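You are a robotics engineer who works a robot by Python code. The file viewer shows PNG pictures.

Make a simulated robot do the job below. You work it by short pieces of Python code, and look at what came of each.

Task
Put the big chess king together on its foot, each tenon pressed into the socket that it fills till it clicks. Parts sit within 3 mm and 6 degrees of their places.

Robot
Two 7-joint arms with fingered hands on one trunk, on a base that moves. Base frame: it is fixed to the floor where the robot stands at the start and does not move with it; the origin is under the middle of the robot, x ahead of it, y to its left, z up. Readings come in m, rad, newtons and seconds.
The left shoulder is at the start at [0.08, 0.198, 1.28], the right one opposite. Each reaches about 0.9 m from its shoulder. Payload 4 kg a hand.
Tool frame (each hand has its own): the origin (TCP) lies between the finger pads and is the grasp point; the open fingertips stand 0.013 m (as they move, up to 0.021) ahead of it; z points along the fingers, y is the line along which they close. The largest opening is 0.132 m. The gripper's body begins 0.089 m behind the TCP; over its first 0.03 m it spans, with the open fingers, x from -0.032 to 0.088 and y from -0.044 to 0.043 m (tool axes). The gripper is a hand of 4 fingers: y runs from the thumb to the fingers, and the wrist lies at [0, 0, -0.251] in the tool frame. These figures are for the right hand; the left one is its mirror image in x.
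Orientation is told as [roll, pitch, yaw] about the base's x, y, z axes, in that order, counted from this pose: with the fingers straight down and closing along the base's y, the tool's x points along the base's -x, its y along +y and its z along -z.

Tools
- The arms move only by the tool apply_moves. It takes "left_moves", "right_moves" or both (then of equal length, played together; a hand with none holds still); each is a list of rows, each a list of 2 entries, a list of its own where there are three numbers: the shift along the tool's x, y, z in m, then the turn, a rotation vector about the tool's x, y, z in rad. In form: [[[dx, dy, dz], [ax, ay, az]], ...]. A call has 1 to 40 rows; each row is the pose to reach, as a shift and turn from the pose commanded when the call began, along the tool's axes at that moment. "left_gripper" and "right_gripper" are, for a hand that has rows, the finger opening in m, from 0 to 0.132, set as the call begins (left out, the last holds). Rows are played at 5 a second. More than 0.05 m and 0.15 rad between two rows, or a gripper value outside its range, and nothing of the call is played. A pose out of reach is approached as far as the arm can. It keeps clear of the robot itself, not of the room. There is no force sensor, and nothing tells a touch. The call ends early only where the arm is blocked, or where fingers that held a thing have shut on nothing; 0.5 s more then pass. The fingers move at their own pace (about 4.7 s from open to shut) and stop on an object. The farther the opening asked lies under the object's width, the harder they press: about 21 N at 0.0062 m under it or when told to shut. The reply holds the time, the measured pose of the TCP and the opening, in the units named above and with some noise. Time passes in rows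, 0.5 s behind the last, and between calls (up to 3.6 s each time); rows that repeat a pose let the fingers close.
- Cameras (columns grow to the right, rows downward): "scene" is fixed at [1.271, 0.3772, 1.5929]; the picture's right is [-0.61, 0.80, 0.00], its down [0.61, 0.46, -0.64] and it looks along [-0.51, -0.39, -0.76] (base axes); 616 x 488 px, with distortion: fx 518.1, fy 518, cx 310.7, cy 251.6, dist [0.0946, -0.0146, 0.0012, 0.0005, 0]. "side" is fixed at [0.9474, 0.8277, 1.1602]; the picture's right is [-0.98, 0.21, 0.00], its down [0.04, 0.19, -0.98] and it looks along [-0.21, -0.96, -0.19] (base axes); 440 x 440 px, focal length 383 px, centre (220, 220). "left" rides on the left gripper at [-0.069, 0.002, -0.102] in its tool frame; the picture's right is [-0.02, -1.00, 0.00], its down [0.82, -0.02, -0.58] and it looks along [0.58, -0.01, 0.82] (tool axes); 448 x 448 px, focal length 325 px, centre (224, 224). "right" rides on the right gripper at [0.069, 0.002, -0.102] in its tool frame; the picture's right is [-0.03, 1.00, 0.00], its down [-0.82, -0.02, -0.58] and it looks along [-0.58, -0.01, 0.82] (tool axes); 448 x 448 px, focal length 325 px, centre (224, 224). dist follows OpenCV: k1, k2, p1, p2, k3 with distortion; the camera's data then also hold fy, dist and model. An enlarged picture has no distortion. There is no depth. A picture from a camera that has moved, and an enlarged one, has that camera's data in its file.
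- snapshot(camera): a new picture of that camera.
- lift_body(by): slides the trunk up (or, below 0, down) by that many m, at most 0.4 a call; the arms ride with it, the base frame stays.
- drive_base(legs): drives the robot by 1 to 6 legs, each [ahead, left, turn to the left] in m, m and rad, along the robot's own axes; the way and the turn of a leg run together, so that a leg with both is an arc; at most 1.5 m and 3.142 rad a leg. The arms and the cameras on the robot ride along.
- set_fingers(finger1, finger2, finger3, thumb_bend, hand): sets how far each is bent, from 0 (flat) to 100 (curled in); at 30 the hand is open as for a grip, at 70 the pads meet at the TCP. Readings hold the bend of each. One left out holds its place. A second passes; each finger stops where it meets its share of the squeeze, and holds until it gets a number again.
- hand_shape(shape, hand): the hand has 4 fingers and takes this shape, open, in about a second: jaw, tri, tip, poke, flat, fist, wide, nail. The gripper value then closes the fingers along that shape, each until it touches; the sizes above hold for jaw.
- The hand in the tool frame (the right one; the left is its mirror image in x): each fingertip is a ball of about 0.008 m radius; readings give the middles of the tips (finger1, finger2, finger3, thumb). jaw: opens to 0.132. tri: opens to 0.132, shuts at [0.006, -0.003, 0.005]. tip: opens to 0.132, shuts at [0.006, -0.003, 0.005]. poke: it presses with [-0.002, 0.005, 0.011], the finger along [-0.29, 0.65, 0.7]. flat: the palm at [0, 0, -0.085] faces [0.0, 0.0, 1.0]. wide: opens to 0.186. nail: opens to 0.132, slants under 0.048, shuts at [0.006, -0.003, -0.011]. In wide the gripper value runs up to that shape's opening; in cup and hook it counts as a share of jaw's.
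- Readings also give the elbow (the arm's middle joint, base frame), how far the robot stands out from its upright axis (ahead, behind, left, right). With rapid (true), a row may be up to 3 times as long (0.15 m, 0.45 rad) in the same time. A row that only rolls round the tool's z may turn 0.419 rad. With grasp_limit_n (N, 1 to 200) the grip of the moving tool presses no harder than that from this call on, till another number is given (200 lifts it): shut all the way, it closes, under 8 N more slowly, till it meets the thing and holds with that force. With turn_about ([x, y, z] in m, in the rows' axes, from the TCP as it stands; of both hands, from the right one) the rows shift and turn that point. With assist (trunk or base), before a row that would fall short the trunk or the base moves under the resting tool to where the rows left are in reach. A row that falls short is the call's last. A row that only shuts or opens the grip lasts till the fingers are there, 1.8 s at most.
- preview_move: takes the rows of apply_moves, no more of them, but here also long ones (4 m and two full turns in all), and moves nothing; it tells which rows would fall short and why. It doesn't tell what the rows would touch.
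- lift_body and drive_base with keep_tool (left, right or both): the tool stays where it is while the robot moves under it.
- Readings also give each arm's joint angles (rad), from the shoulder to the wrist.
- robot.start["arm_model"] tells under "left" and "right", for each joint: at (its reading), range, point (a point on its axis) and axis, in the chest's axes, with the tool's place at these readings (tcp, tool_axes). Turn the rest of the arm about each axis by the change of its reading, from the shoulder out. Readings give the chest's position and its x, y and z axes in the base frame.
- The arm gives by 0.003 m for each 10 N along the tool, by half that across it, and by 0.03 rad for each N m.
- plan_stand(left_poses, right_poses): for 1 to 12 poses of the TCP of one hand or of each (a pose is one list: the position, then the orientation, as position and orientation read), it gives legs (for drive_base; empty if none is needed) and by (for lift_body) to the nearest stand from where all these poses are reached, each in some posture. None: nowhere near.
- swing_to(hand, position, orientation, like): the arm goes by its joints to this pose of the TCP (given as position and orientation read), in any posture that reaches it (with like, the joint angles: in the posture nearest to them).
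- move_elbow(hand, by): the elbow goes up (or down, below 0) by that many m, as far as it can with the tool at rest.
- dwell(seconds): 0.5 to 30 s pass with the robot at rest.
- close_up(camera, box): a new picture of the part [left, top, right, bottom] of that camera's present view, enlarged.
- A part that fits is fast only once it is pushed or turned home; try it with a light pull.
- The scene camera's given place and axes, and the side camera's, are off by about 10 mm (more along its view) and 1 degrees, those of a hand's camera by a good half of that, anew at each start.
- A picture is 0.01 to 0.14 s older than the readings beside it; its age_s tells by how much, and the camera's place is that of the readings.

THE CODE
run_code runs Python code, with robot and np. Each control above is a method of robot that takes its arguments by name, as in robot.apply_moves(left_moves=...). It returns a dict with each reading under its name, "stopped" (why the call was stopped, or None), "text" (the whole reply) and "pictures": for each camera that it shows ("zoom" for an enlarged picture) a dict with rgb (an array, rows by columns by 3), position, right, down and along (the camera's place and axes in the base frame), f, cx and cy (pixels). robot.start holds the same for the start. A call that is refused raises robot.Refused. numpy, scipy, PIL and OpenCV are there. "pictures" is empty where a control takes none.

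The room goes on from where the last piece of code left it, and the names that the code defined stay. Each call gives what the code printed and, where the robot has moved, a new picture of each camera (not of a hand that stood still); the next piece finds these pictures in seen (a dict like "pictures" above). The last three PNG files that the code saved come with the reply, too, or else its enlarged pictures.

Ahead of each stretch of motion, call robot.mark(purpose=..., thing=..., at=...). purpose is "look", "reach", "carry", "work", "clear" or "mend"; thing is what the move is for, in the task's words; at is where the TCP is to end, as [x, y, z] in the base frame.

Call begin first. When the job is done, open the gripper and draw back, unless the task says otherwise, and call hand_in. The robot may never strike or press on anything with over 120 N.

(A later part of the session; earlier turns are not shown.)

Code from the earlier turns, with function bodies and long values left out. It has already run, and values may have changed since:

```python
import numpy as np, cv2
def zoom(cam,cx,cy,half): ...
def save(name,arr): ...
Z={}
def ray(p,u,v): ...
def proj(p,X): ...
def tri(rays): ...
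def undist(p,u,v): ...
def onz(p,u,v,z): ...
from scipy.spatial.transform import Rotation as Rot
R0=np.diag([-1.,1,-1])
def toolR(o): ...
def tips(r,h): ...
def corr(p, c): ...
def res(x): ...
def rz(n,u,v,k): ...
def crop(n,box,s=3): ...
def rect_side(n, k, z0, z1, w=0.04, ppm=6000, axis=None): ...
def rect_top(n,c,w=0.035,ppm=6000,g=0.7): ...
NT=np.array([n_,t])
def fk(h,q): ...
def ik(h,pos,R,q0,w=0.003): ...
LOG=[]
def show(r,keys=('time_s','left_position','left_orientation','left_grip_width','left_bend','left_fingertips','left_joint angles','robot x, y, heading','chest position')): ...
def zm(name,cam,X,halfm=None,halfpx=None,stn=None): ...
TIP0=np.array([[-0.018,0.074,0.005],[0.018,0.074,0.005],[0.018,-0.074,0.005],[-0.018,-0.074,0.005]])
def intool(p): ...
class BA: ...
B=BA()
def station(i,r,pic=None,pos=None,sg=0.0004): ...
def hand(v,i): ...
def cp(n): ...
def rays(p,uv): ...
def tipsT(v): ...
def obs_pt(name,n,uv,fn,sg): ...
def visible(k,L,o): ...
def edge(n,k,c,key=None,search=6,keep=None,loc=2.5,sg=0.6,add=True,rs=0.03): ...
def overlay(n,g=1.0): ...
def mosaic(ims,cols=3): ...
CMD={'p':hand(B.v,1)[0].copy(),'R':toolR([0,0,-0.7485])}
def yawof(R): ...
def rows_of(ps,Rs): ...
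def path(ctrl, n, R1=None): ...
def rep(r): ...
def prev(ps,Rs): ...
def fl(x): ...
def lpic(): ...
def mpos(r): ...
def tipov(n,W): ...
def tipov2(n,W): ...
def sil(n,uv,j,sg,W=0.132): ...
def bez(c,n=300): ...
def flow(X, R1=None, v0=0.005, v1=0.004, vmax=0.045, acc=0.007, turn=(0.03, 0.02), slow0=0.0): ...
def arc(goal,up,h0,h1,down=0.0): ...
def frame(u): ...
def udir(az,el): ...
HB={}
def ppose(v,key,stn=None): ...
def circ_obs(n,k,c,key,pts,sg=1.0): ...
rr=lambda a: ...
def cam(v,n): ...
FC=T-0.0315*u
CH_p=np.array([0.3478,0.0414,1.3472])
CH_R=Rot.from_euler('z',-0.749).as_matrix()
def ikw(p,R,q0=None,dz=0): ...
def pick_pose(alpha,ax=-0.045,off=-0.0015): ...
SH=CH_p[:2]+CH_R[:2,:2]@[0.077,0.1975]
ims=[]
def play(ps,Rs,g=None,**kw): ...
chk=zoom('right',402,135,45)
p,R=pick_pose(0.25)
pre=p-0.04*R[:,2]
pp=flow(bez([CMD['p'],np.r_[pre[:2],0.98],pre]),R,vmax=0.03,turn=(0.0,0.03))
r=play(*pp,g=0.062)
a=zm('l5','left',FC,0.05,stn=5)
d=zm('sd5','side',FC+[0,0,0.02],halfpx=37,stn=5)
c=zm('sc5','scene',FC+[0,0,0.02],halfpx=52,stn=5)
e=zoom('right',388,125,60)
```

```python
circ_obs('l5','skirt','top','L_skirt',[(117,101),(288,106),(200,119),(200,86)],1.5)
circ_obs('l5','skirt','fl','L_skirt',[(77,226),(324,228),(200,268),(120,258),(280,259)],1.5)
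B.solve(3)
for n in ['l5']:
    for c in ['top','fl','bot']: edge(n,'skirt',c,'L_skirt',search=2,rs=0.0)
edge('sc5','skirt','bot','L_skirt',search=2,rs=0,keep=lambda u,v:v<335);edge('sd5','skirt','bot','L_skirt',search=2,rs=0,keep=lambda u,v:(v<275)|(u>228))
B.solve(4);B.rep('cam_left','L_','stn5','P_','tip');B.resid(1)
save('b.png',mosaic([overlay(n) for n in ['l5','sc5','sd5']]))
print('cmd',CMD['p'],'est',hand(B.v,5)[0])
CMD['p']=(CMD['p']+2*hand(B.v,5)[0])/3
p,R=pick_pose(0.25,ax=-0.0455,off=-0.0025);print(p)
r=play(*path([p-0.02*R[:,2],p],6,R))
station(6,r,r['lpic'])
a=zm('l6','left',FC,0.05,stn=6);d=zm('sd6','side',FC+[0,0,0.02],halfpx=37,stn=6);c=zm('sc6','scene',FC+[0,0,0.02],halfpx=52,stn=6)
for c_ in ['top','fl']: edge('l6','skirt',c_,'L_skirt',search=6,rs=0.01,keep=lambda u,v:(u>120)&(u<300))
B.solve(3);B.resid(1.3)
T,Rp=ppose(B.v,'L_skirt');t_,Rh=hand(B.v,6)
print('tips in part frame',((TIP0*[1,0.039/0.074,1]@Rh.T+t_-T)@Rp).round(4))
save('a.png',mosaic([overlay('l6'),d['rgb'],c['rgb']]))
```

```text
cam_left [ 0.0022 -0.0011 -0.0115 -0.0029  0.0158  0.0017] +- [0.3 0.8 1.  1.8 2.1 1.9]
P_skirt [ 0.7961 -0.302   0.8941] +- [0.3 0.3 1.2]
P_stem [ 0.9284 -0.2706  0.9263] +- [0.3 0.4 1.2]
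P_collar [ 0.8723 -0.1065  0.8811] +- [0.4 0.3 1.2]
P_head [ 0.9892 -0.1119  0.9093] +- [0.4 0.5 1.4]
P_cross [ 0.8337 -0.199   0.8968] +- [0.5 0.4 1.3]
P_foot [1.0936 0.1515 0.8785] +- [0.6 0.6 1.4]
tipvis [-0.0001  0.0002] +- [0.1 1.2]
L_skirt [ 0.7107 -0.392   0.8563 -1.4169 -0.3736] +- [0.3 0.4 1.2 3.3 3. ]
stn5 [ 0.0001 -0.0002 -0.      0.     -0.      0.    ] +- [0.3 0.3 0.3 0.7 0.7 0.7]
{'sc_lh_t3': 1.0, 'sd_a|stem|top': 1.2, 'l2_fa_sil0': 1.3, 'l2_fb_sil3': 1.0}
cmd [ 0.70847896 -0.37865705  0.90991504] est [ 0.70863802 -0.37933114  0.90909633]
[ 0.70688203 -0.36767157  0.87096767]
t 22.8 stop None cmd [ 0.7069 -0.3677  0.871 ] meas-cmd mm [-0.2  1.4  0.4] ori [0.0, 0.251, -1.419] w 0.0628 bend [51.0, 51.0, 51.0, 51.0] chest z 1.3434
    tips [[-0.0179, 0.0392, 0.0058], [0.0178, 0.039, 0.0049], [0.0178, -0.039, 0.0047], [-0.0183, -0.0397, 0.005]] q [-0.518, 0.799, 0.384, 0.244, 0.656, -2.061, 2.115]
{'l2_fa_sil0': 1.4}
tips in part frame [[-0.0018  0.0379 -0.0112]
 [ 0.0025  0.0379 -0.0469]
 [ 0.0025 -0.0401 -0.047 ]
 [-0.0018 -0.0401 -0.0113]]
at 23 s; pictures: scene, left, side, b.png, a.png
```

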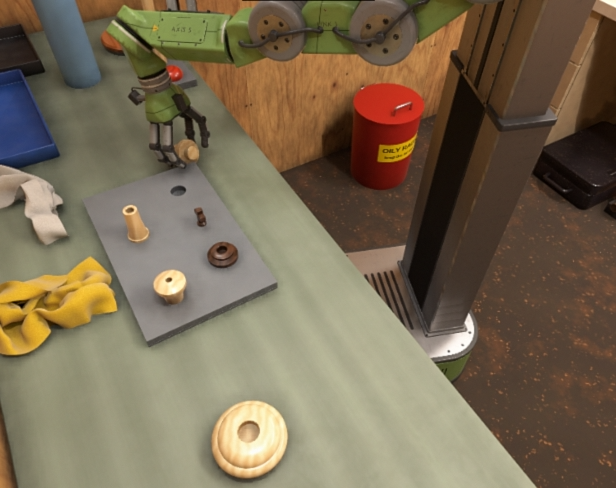

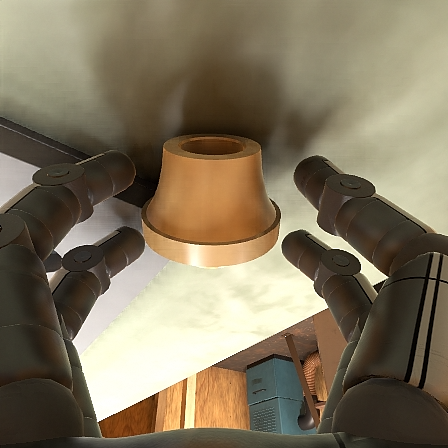

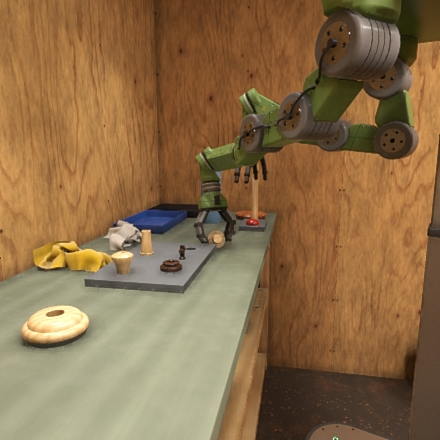

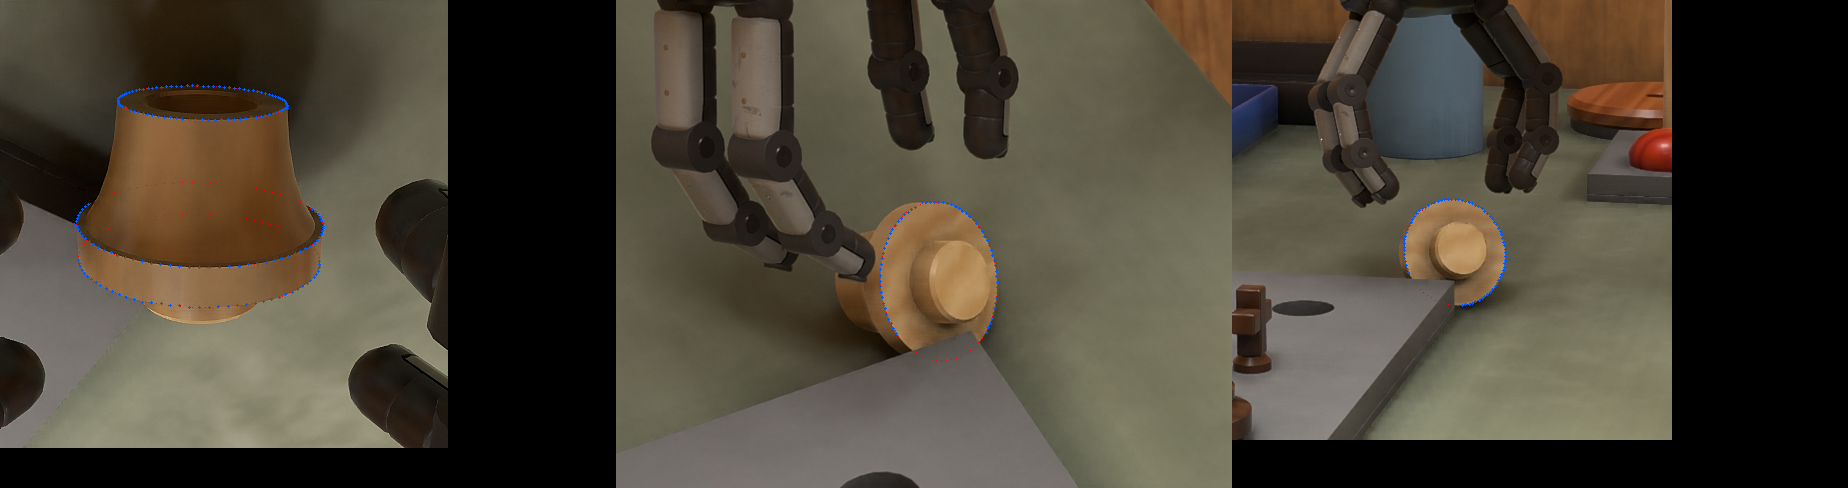

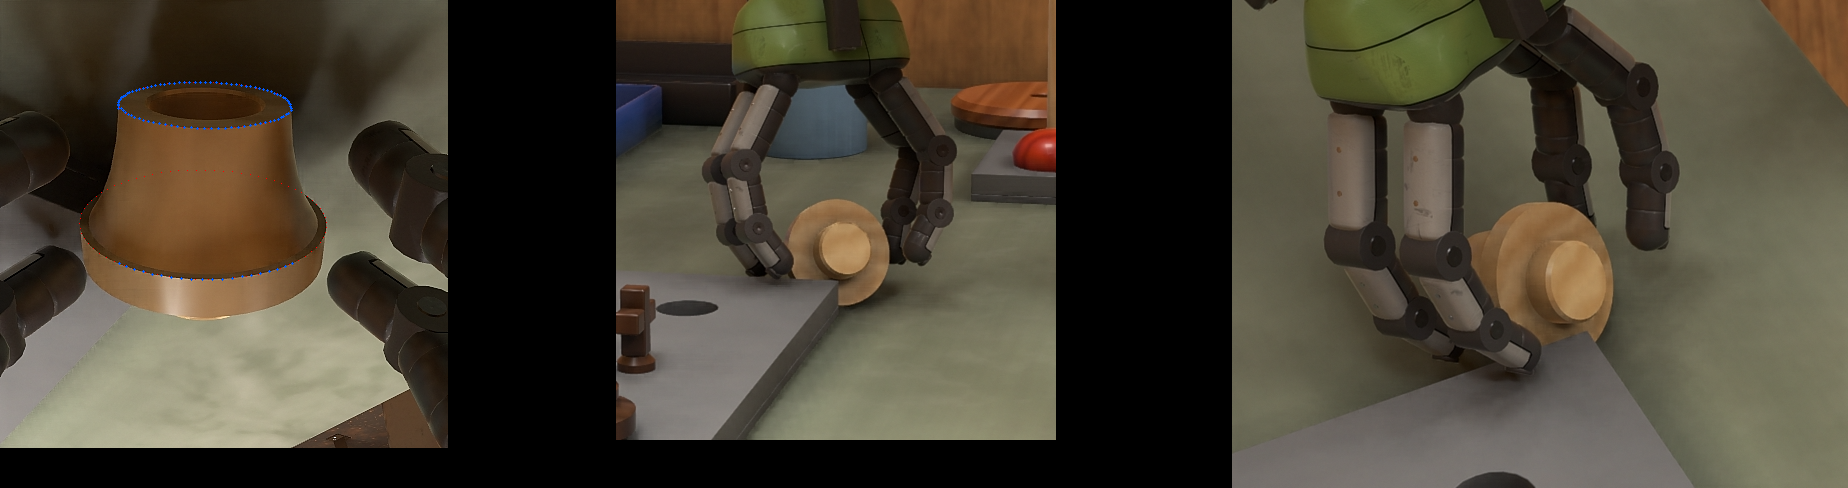

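```python
CMD['p']=hand(B.v,6)[0].copy()
p,R=pick_pose(0.25,ax=-0.0450,off=-0.0028)
r=play([p]*4,[R]*4,g=0.022,grasp_limit_n=7)
station(7,r,r['lpic'])
a=zm('l7','left',FC,0.05,stn=7);d=zm('sd7','side',FC+[0,0,0.02],halfpx=37,stn=7);c=zm('sc7','scene',FC+[0,0,0.02],halfpx=52,stn=7)
save('a.png',mosaic([a['rgb'],d['rgb'],c['rgb']]))
```

```text
t 24.0 stop None cmd [ 0.7073 -0.3679  0.8704] meas-cmd mm [ 1.  -1.6 -1.1] ori [0.0, 0.251, -1.419] w 0.0342 bend [60.0, 63.0, 63.0, 59.0] chest z 1.3434
    tips [[-0.0179, 0.0253, 0.0054], [0.0176, 0.0205, 0.0041], [0.0185, -0.0209, 0.0036], [-0.0191, -0.0248, 0.0053]] q [-0.517, 0.833, 0.337, 0.244, 0.646, -2.04, 2.103]
at 24 s; pictures: scene, left, side, a.png
```

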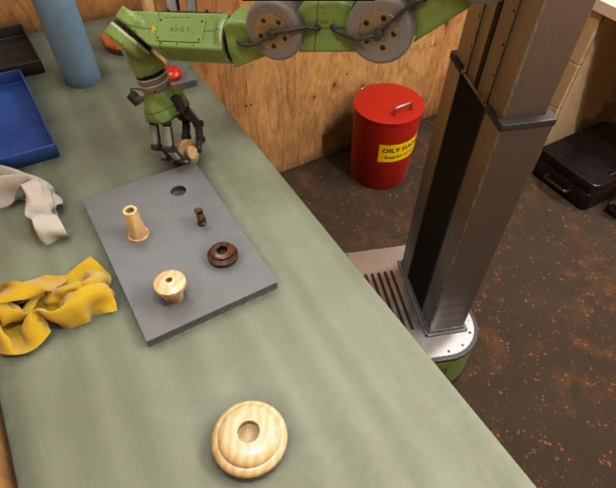

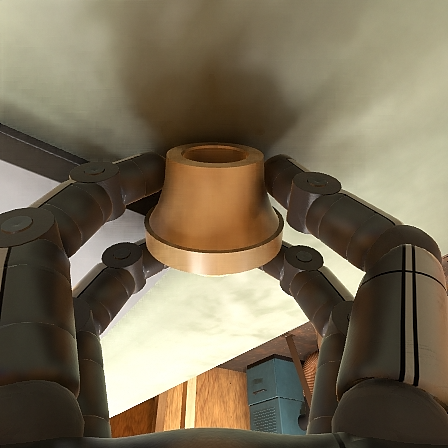

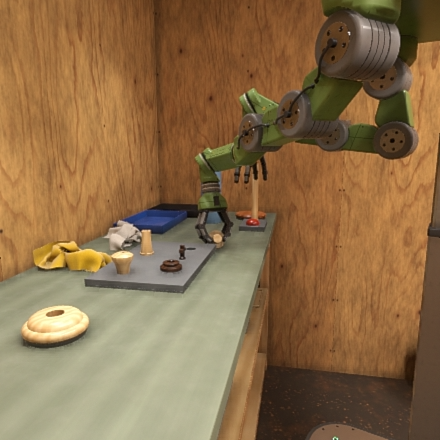

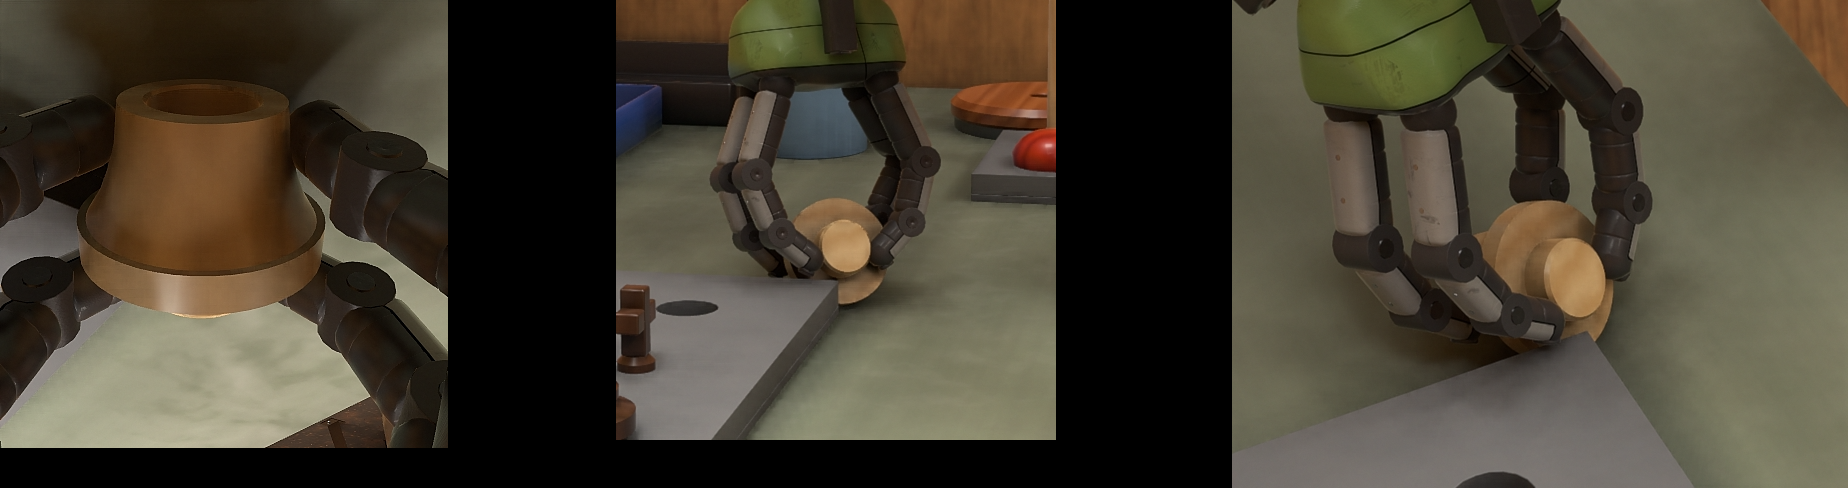

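```python
def held(key,k,T,Rp,stn):
    t_,Rh=hand(B.v,stn);HB[key]=Rh.T@Rp;B.add(key,np.r_[Rh.T@(T-t_),0,0],[.004,.004,.004,.1,.1])
def hinfo(key):
    h=B.v[key];R=HB.get(key,R0)@Rot.from_rotvec([h[3],h[4],0]).as_matrix();print(key,'top in tool mm',(1000*h[:3]).round(2),'axis in tool',R[:,2].round(4),'sd',(1000*B.sd[key]).round(1));return h[:3].copy(),R
def rehold(new,old): HB[new]=HB.get(old,R0);B.add(new,B.v[old],[.004,.004,.004,.1,.1])
held('H_7','skirt',*ppose(B.v,'L_skirt'),7)
for s_ in [8,2]:
    for c_ in ['top','fl','bot']: edge('l7','skirt',c_,'H_7',search=s_,rs=0.01 if s_>2 else 0)
    B.solve(2)
hinfo('H_7')
r=play(*path([CMD['p']+[0,-0.001,0.012]],3))
station(8,r,r['lpic']);rehold('H_8','H_7')
a=zm('l8','left',FC+[0,0,0.012],0.05,stn=8);d=zm('sd8','side',FC+[0,0,0.02],halfpx=37,stn=8);c=zm('sc8','scene',FC+[0,0,0.02],halfpx=52,stn=8)
for s_ in [8,2]:
    for c_ in ['top','fl','bot']: edge('l8','skirt',c_,'H_8',search=s_,rs=0.01 if s_>2 else 0)
    B.solve(2)
hinfo('H_8');B.resid(1.3)
save('a.png',mosaic([overlay('l8'),d['rgb'],c['rgb']]))
```

```text
H_7 top in tool mm [-26.04   0.05   6.87] axis in tool [-0.9886  0.0071  0.1501] sd [0.3 0.1 1.1 3.5 3.8]
t 25.0 stop None cmd [ 0.7073 -0.3689  0.8824] meas-cmd mm [1.4 0.7 0.1] ori [0.0, 0.251, -1.419] w 0.0341 bend [59.0, 63.0, 63.0, 59.0] chest z 1.3434
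    tips [[-0.0179, 0.0253, 0.0054], [0.0176, 0.0205, 0.0041], [0.0185, -0.0209, 0.0036], [-0.0191, -0.0248, 0.0053]] q [-0.517, 0.812, 0.403, 0.227, 0.667, -2.08, 2.124]
H_8 top in tool mm [-26.01   0.23   6.84] axis in tool [-0.9887  0.0077  0.1498] sd [0.3 0.1 1.1 3.5 3.8]
{'l2_fa_sil0': 1.4}
at 25 s; pictures: scene, left, side, a.png
```

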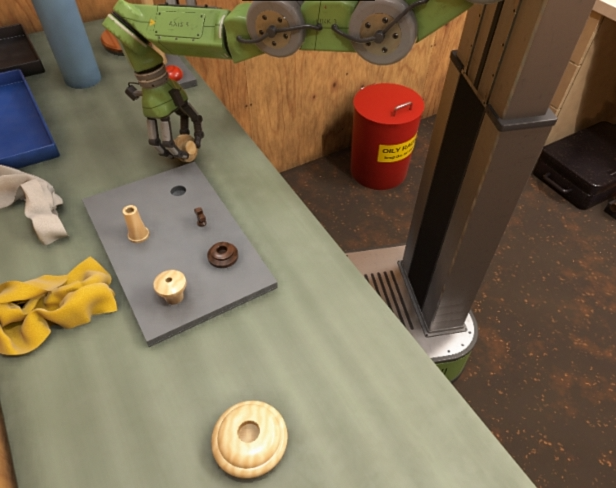

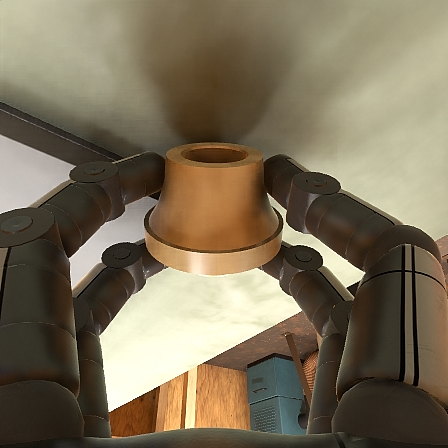

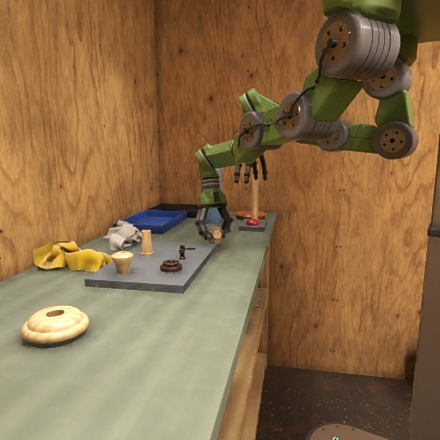

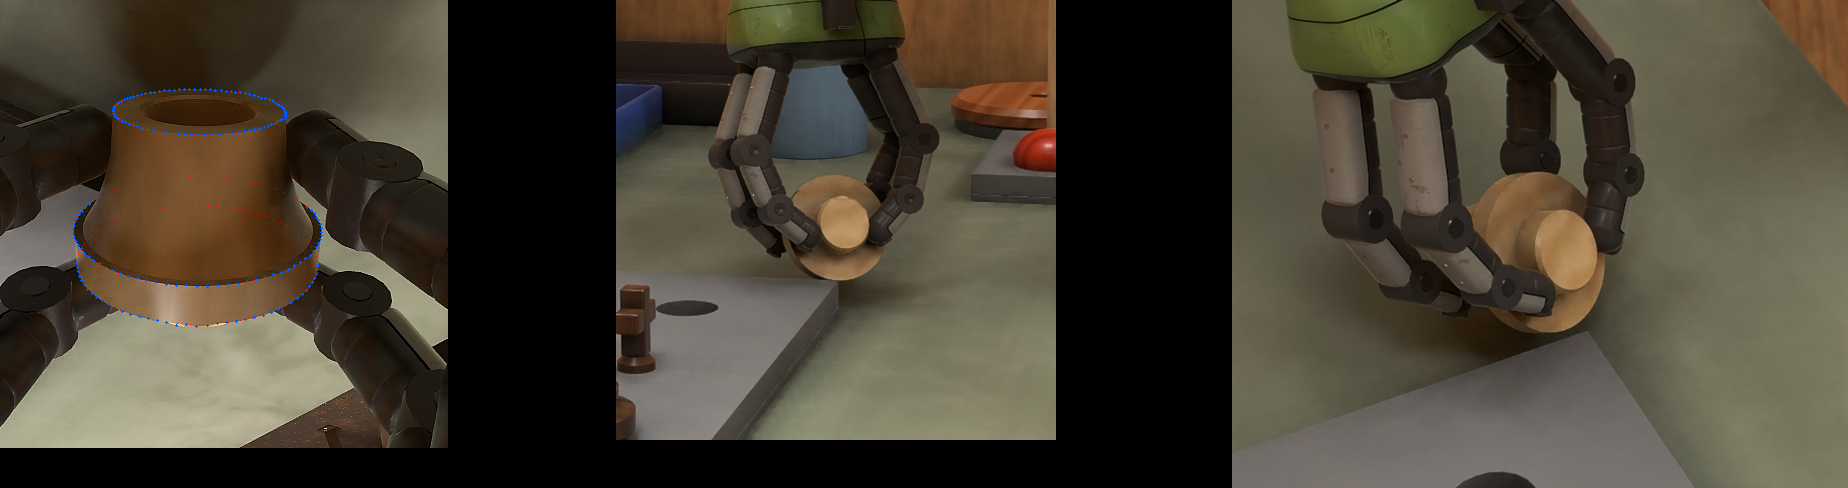

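```python
def part_low(key,R):
    h,Rp=hinfo(key);an=np.linspace(0,6.283,90);out=[]
    for r_,dz in [(0.029,-0.0359),(0.0133,-0.0482)]:
        out.append(((h+np.c_[r_*np.cos(an),r_*np.sin(an),dz+0*an]@Rp.T)@R.T)[:,2].min())
    return out
T,Rp=ppose(B.v,'L_skirt');TABLE=T[2]-0.0185*np.cos(B.v['L_skirt'][4]);print('table',TABLE)
Rs=toolR([0,-1.05,-0.13]);lo=part_low('H_8',Rs);print(lo,'A',(Rs@[0.018,0.02,0.0045])[2])
xy=NT.T@np.array([0.87,0.45]);setp=np.r_[xy,TABLE-min(lo)+0.0015];goal=setp+[0,0,0.014]
pp=flow(arc(goal,0.01,1.02,1.02,0.01),Rs,vmax=0.036,acc=0.006,turn=(0.02,0.04));print(np.c_[np.array(pp[0])[:,:2]@NT.T,np.array(pp[0])[:,2]].round(3));prev(*pp)
robot.mark(purpose='mend',thing='the fallen skirt, to be set on its tenon for a new grip',at=fl(setp))
r=play(*pp)
station(9,r,r['lpic']);rehold('H_9','H_8')
a=zm('l9','left',goal,0.05,stn=9);d=zm('sd9','side',goal,halfpx=37,stn=9);c=zm('sc9','scene',goal,halfpx=52,stn=9)
for s_ in [8,2]:
    for c_ in ['top','fl','bot']: edge('l9','skirt',c_,'H_9',search=s_,rs=0.01 if s_>2 else 0)
    edge('sc9','skirt','top','H_9',search=s_,rs=0)
    B.solve(2)
hinfo('H_9');B.resid(1.3);B.rep('stn9','tip','P_foot')
save('a.png',mosaic([overlay('l9'),d['rgb'],overlay('sc9')]))
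```

```text
table 0.8389959300963776
H_8 top in tool mm [-26.01   0.23   6.84] axis in tool [-0.9887  0.0077  0.1498] sd [0.3 0.1 1.1 3.5 3.8]
[np.float64(-0.026988101850962974), np.float64(-0.026855097892576497)] A -0.01785268777620508
[[ 0.795 -0.064  0.887]
 [ 0.795 -0.064  0.898]
 [ 0.796 -0.059  0.914]
 [ 0.798 -0.046  0.931]
 [ 0.801 -0.023  0.948]
 [ 0.806  0.008  0.961]
 [ 0.81   0.041  0.971]
 [ 0.815  0.075  0.979]
 [ 0.82   0.109  0.983]
 [ 0.825  0.144  0.986]
 [ 0.83   0.179  0.988]
 [ 0.836  0.213  0.988]
 [ 0.841  0.248  0.986]
 [ 0.846  0.282  0.983]
 [ 0.851  0.317  0.977]
 [ 0.856  0.35   0.97 ]
 [ 0.86   0.383  0.959]
 [ 0.865  0.413  0.944]
 [ 0.868  0.434  0.928]
 [ 0.869  0.446  0.91 ]
 [ 0.87   0.45   0.895]
 [ 0.87   0.45   0.885]
 [ 0.87   0.45   0.881]]
preview: every row is in reach
left fingertips at the last pose, as now bent (base frame): [[0.994, 0.097, 0.895], [0.974, 0.094, 0.864], [0.969, 0.054, 0.864], [0.988, 0.047, 0.896]]
t 30.8 stop None cmd [0.9766 0.0757 0.8815] meas-cmd mm [ 1.8 -2.4 -0.4] ori [0.006, -1.049, -0.141] w 0.0326 bend [59.0, 63.0, 62.0, 59.0] chest z 1.3443
    tips [[-0.0179, 0.0253, 0.0054], [0.0184, 0.0205, 0.0039], [0.0176, -0.021, 0.0043], [-0.0191, -0.0248, 0.0053]] q [0.613, -0.6, 0.468, 1.731, 0.164, -0.635, 1.731]
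H_9 top in tool mm [-26.14   0.32   5.61] axis in tool [-0.9926  0.0071  0.1216] sd [0.2 0.1 0.7 3.5 3.8]
{'l2_fa_sil0': 1.4}
P_foot [1.0941 0.1516 0.8791] +- [0.5 0.5 1. ]
tipvis [-0.0001 -0.0005] +- [0.1 0.7]
stn9 [-0.0002 -0.      0.0001 -0.     -0.      0.    ] +- [0.4 0.3 0.4 0.7 0.7 0.7]
at 31 s; pictures: scene, left, side, a.png
```

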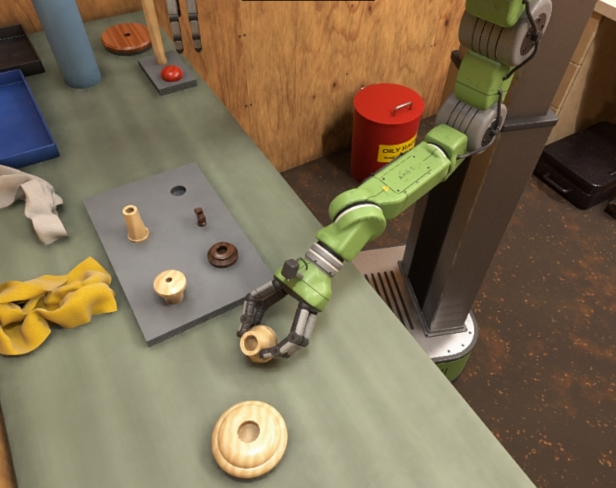

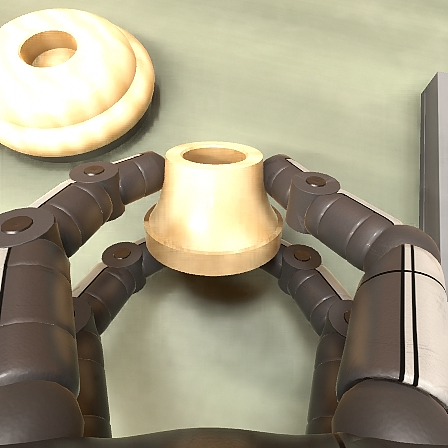

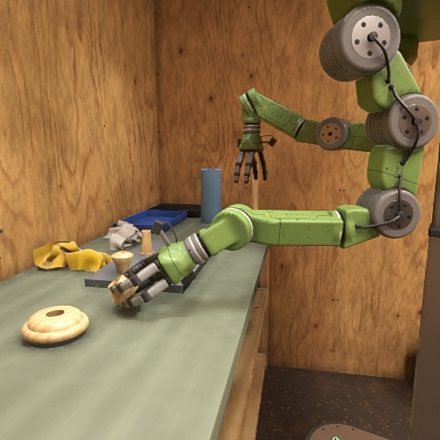

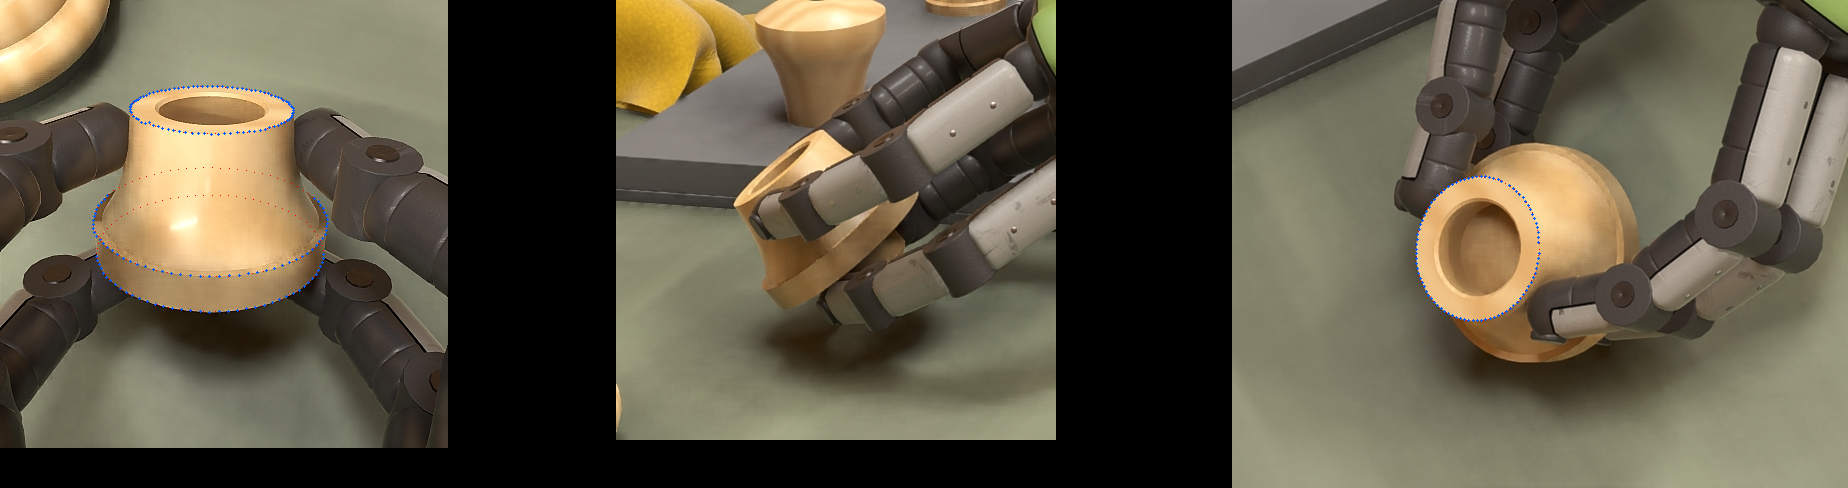

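```python
z=zoom('left',80,80,80);z['cam']='left';z['stn']=9;Z['l9_foot']=z
z=zoom('left',48,49,40);z['cam']='left';z['stn']=9;Z['l9_fh']=z
edge('l9_fh','foot','hole',search=12,rs=0.01);edge('l9_foot','foot','cr',search=6,rs=0,keep=lambda u,v:v>200)
B.solve(3);B.resid(1.2);B.rep('stn9','tip','P_foot','c_foot','cam')
save('b.png',mosaic([overlay('l9_fh'),overlay('l9_foot')]))
T,Rp=ppose(B.v,'L_skirt');TABLE=T[2]-0.0185*np.cos(B.v['L_skirt'][4]);print('table',TABLE)
Rs=toolR([0,-1.025,-0.13]);lo=part_low('H_9',Rs);print(lo,'A',(Rs@[0.018,0.02,0.0045])[2])
print('cmd z',CMD['p'][2],'est',hand(B.v,9)[0])
setp=np.r_[CMD['p'][:2],TABLE-min(lo)+0.0005]
r=play(*path([setp],4,Rs))
r=play([setp]*2,[Rs]*2,g=0.076)
station(10,r,r['lpic'])
a=zm('l10','left',setp,0.05,stn=10);d=zm('sd10','side',setp,halfpx=37,stn=10);c=zm('sc10','scene',setp,halfpx=52,stn=10)
save('a.png',mosaic([a['rgb'],d['rgb'],c['rgb']]))
```

```text
{'sd_a|stem|top': 1.2, 'l2_fa_sil0': 1.5}
cam_scene [ 0.0004 -0.0044 -0.0143 -0.0003  0.019  -0.0018] +- [1.1 1.1 0.9 1.1 1.1 0.8]
cam_side [ 0.0019 -0.0017  0.0087  0.0079 -0.0045 -0.0013] +- [1.1 0.8 0.9 0.8 1.  1. ]
cam_right [ 0.0031  0.0019 -0.0052 -0.0039  0.0072 -0.0058] +- [0.7 0.6 0.7 1.3 1.4 1. ]
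cam_left [ 0.0024 -0.0008 -0.0121 -0.0025  0.0148  0.0017] +- [0.3 0.4 0.5 1.4 1.6 1.3]
P_foot [1.0942 0.1514 0.8785] +- [0.5 0.4 0.5]
tipvis [-0.0001 -0.0002] +- [0.1 0.6]
c_foot_hole [0.016 0.   ] +- [0. 0.]
c_foot_cr [ 0.0451 -0.0138] +- [0.1 0.2]
stn9 [-0.0002  0.0001  0.0002 -0.     -0.      0.    ] +- [0.4 0.3 0.4 0.7 0.7 0.7]
table 0.839581162138388
H_9 top in tool mm [-26.2    0.31   5.83] axis in tool [-0.9926  0.0068  0.1216] sd [0.2 0.1 0.5 3.3 3.7]
[np.float64(-0.026780499172348263), np.float64(-0.026717195204427484)] A -0.017720800401283845
cmd z 0.8814840319473407 est [0.97820314 0.07342383 0.8813562 ]
t 32.0 stop None cmd [0.9766 0.0757 0.8669] meas-cmd mm [ 0.9 -0.8  0.5] ori [0.012, -1.026, -0.141] w 0.0326 bend [59.0, 63.0, 62.0, 59.0] chest z 1.3443
    tips [[-0.0178, 0.0256, 0.0049], [0.0184, 0.0205, 0.0039], [0.0176, -0.021, 0.0043], [-0.0191, -0.0248, 0.0053]] q [0.609, -0.586, 0.457, 1.7, 0.145, -0.632, 1.749]
t 33.8 stop None cmd [0.9766 0.0757 0.8669] meas-cmd mm [ 0.6 -0.8  0.1] ori [0.013, -1.024, -0.141] w 0.0788 bend [47.0, 47.0, 46.0, 46.0] chest z 1.3443
    tips [[-0.0177, 0.0457, 0.0061], [0.0177, 0.0456, 0.0047], [0.0178, -0.0473, 0.0053], [-0.0191, -0.0462, 0.0048]] q [0.607, -0.586, 0.457, 1.7, 0.143, -0.634, 1.751]
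at 34 s; pictures: scene, left, side, b.png, a.png
```

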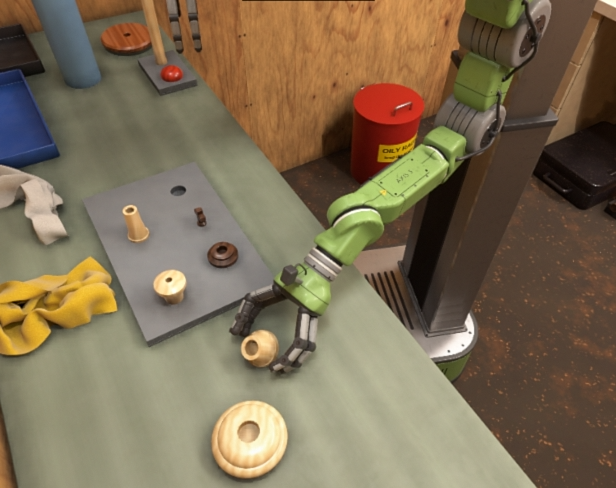

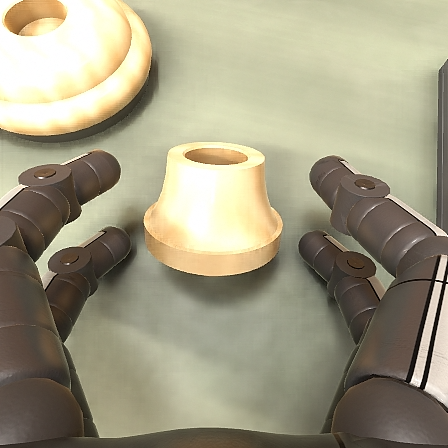

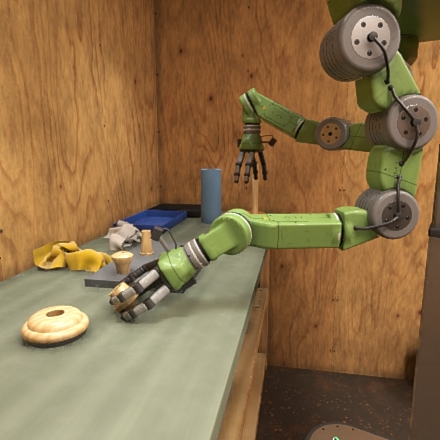

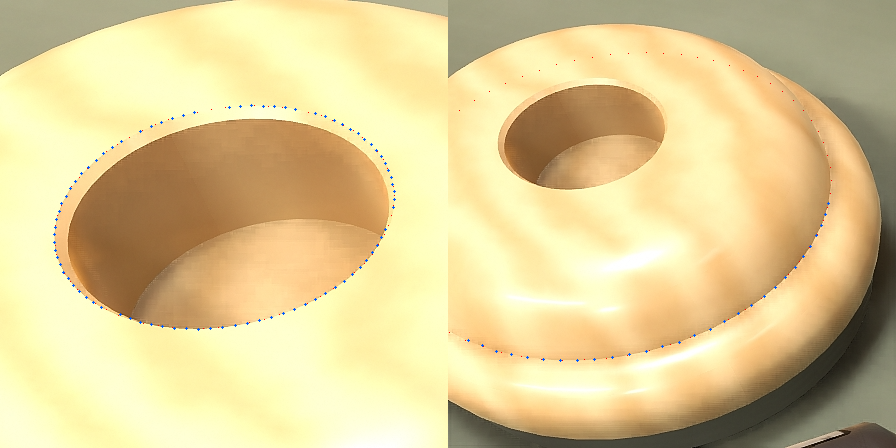

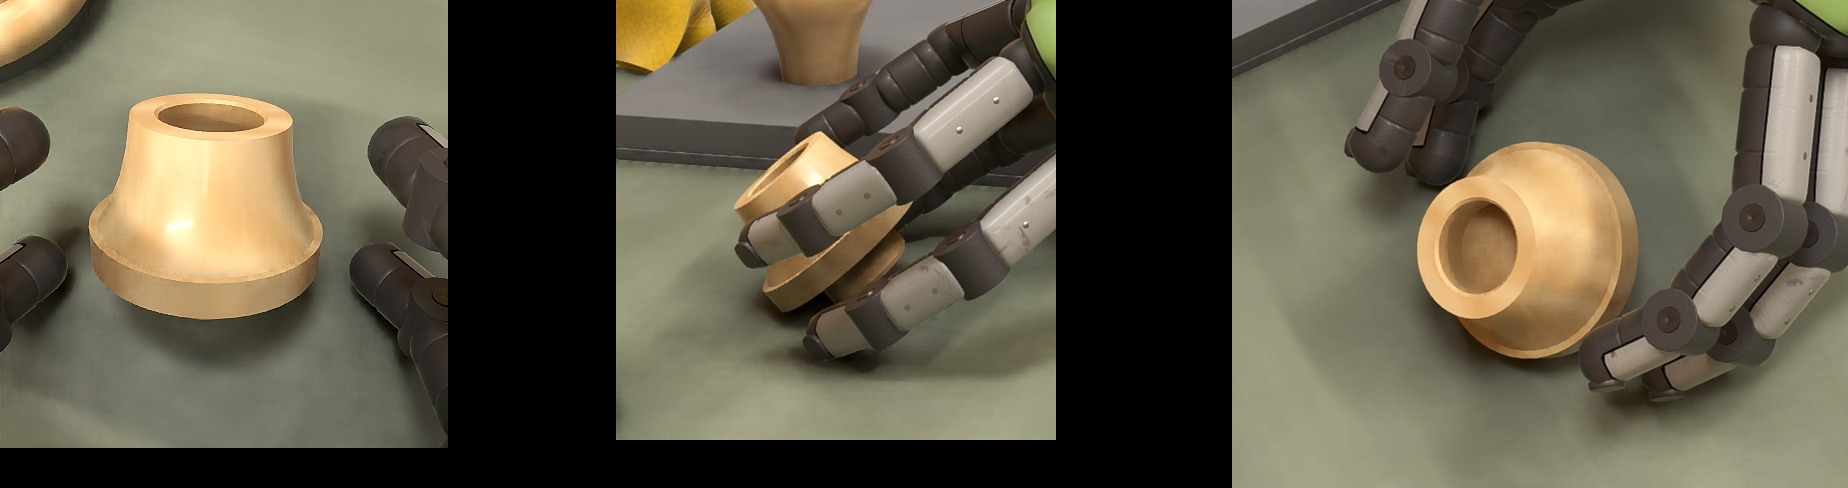

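```python
T,Rp=ppose(B.v,'H_9',10);u=Rp[:,2]
B.add('L_sk2',np.r_[T,np.arctan2(u[1],u[0]),np.arcsin(u[2])],[.005,.005,.005,.2,.1])
for s_ in [10,2]:
    for c_ in ['top','fl','bot']: edge('l10','skirt',c_,'L_sk2',search=s_,rs=0.01 if s_>2 else 0)
    for c_ in ['top','fl']: edge('sc10','skirt',c_,'L_sk2',search=min(s_,5),rs=0)
    B.solve(2)
B.rep('L_sk2','stn10');B.resid(1.2)
T,Rp=ppose(B.v,'L_sk2');u=Rp[:,2];tilt=np.arccos(u[2]);az=B.v['L_sk2'][3]
print('tilt',np.degrees(tilt),'low points',T[2]-0.0359*u[2]-0.029*np.sin(tilt),T[2]-0.0482*u[2]-0.0133*np.sin(tilt))
R=toolR([0,tilt-0.06,az]);p=T-0.0316*u-R@[0,0,0.005]
print(p,'tips',(TIP0*[1,0.032/0.074,1]@R.T+p).round(4),((TIP0*[1,0.032/0.074,1]@R.T+p-T)@Rp).round(4))
n=17;s=np.cumsum(np.minimum(np.minimum(np.arange(1,n+1),np.arange(n,0,-1)),3.5));s/=s[-1]
w=Rot.from_matrix(R@CMD['R'].T).as_rotvec();Rs_=[Rot.from_rotvec(w*x).as_matrix()@CMD['R'] for x in s]
ps=[CMD['p']+(p-CMD['p'])*x+np.array([0,0,0.012*np.sin(np.pi*(i+1)/n)]) for i,x in enumerate(s)]
print('lowest tip over table mm',[round(1000*((TIP0@R_.T+p_)[:,2].min()-TABLE),1) for p_,R_ in zip(ps,Rs_)],np.linalg.norm(w)*np.diff(s).max())
print(ikw(p,R));prev(ps,Rs_);PP=(ps,Rs_)
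```

```text
stn10 [ 0.0001 -0.0004  0.0002  0.     -0.     -0.    ] +- [0.3 0.3 0.4 0.7 0.7 0.7]
L_sk2 [ 0.9959  0.0714  0.886  -0.1779  0.899 ] +- [0.4 0.3 0.5 4.7 3. ]
{'sd_a|stem|top': 1.2, 'l2_fa_sil0': 1.5}
tilt 38.491534038869496 low points 0.8398921781422309 0.8400366307211481
[0.97937147 0.07436086 0.86540043] tips [[0.9967 0.1038 0.851 ]
 [0.9677 0.109  0.8716]
 [0.9564 0.046  0.8716]
 [0.9854 0.0408 0.851 ]] [[ 0.018   0.032  -0.0305]
 [-0.018   0.032  -0.0327]
 [-0.018  -0.032  -0.0327]
 [ 0.018  -0.032  -0.0305]]
lowest tip over table mm [np.float64(11.6), np.float64(14.0), np.float64(16.5), np.float64(19.0), np.float64(21.6), np.float64(24.0), np.float64(26.2), np.float64(28.3), np.float64(30.1), np.float64(31.6), np.float64(30.0), np.float64(26.9), np.float64(23.6), np.float64(20.1), np.float64(16.9), np.float64(14.0), np.float64(11.4)] 0.11347907599238564
(array([ 0.61,  1.11, -0.17,  0.3 ,  0.85, -2.35,  2.41]), np.float64(0.0027), [[0.688, 0.112, 1.274], [0.844, 0.089, 1.204], [1.118, 0.049, 1.073]])
preview: every row is in reach
left fingertips at the last pose, as now bent (base frame): [[0.999, 0.115, 0.85], [0.971, 0.121, 0.872], [0.954, 0.029, 0.872], [0.984, 0.025, 0.851]]
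at 34 s; pictures: scene, side
```

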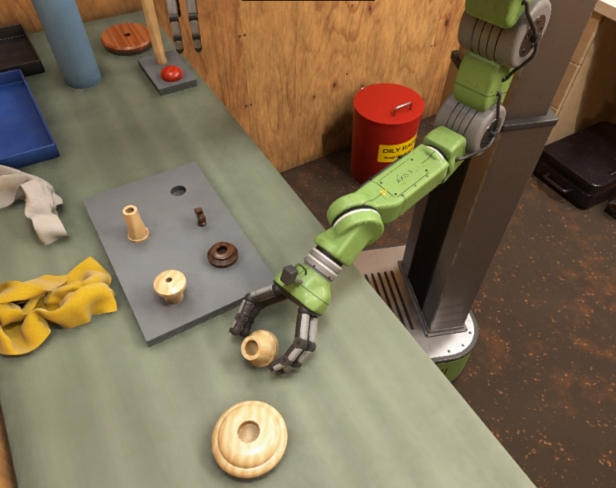

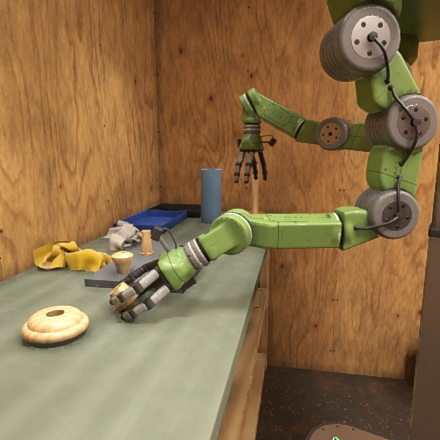

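```python
robot.mark(purpose='mend',thing='the skirt, to grip it anew by its rim',at=fl(p))
r=play(*PP)
station(11,r,r['lpic'])
a=zm('l11','left',T-0.015*u,0.05,stn=11);d=zm('sd11','side',p,halfpx=37,stn=11);c=zm('sc11','scene',p,halfpx=52,stn=11)
for s_ in [10,2]:
    for c_ in ['top','fl']: edge('l11','skirt',c_,'L_sk2',search=s_,rs=0.01 if s_>2 else 0,keep=lambda u,v:(u>120)&(u<290))
    B.solve(2)
B.resid(1.2);B.rep('stn11')
T,Rp=ppose(B.v,'L_sk2');t_,Rh=hand(B.v,11)
print('tips in part frame',((TIP0*[1,0.032/0.074,1]@Rh.T+t_-T)@Rp).round(4))
save('a.png',mosaic([overlay('l11'),d['rgb'],c['rgb']]))
```

```text
t 37.8 stop None cmd [0.9794 0.0744 0.8654] meas-cmd mm [ 1.2 -0.6  0.4] ori [-0.002, 0.608, -0.186] w 0.0766 bend [47.0, 47.0, 47.0, 47.0] chest z 1.3452
    tips [[-0.0177, 0.0457, 0.0061], [0.0177, 0.0456, 0.0047], [0.0178, -0.0464, 0.0046], [-0.0191, -0.0462, 0.0048]] q [0.604, 1.059, -0.065, 0.264, 0.871, -2.375, 2.424]
{'sd_a|stem|top': 1.2, 'l2_fa_sil0': 1.6}
stn11 [ 0.      0.0005 -0.0003 -0.      0.      0.    ] +- [0.3 0.2 0.3 0.7 0.7 0.7]
tips in part frame [[ 0.0189  0.0322 -0.0298]
 [-0.0171  0.0324 -0.0321]
 [-0.0174 -0.0316 -0.0323]
 [ 0.0185 -0.0318 -0.03  ]]
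at 38 s; pictures: scene, left, side, a.png
```

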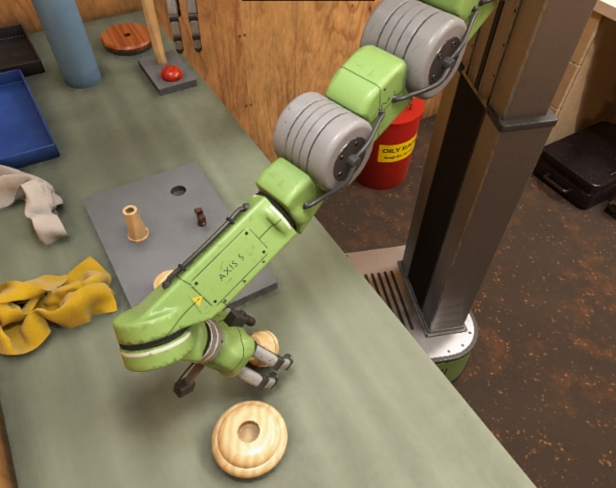

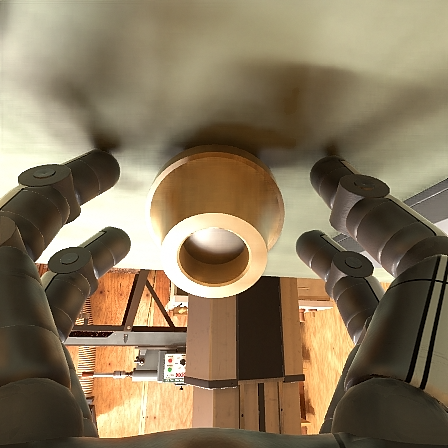

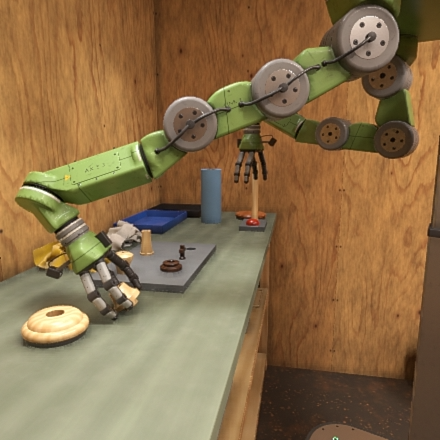

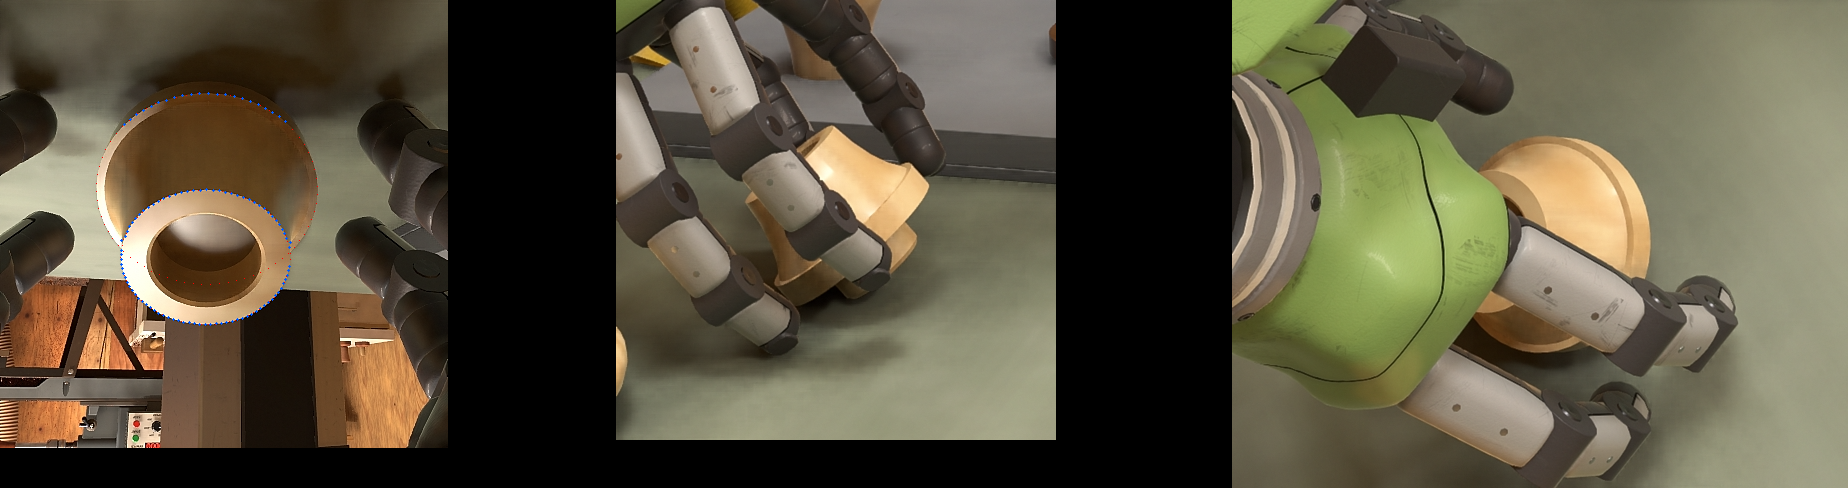

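```python
p2=CMD['p']-0.0012*Rp[:,2]-0.0007*Rp[:,0]
r=play([p2]*4,[CMD['R']]*4,g=0.038,grasp_limit_n=7)
def look_held(i,r,k,cs,prevkey=None,init=None,keep=None,half=0.045,dz=-0.015,s0=10):
    station(i,r,r['lpic']);key='H_%d'%i
    if prevkey: rehold(key,prevkey)
    else: held(key,k,*init,i)
    T,Rp=ppose(B.v,key,i);n='l%d'%i;zm(n,'left',T+dz*Rp[:,2],half,stn=i)
    for s_ in [s0,2]:
        for c_ in cs: edge(n,k,c_,key,search=s_,rs=0.02 if s_>2 else 0,keep=(keep or {}).get(c_))
        B.solve(2)
    hinfo(key);return key
kp={'fl':lambda u,v:(u>140)&(u<285),'bot':lambda u,v:(u>140)&(u<285)}
look_held(12,r,'skirt',['top','fl','bot'],init=ppose(B.v,'L_sk2'),keep=kp)
r=play(*path([CMD['p']+[0,0,0.010]],3))
look_held(13,r,'skirt',['top','fl','bot'],'H_12',keep=kp)
d=zm('sd13','side',p,halfpx=37,stn=13);B.resid(1.3)
save('a.png',mosaic([overlay('l12'),overlay('l13'),d['rgb']]))
```

```text
t 39.5 stop None cmd [0.9781 0.0746 0.8649] meas-cmd mm [ 2.2 -2.7 -0.3] ori [-0.001, 0.612, -0.185] w 0.043 bend [57.0, 57.0, 57.0, 57.0] chest z 1.3447
    tips [[-0.0187, 0.0284, 0.0051], [0.0178, 0.0293, 0.0046], [0.0175, -0.0296, 0.0049], [-0.0184, -0.0284, 0.0049]] q [0.6, 1.086, -0.063, 0.206, 0.836, -2.323, 2.391]
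H_12 top in tool mm [ -0.93   0.7  -26.7 ] axis in tool [-0.05    0.0213 -0.9985] sd [0.3 0.1 0.4 8.3 4.8]
t 41.0 stop None cmd [0.9781 0.0746 0.8749] meas-cmd mm [ 1.  -1.1 -0.4] ori [-0.002, 0.609, -0.186] w 0.043 bend [57.0, 57.0, 57.0, 57.0] chest z 1.3483
    tips [[-0.0187, 0.0284, 0.0051], [0.0178, 0.0293, 0.0046], [0.0175, -0.0296, 0.0049], [-0.0184, -0.0284, 0.0049]] q [0.6, 0.939, 0.093, 0.293, 0.965, -2.503, 2.519]
H_13 top in tool mm [ -0.94   0.7  -26.68] axis in tool [-0.0494  0.02   -0.9986] sd [0.2 0.1 0.4 7.2 4.1]
{'l2_fa_sil0': 1.6}
at 41 s; pictures: scene, left, side, a.png
```

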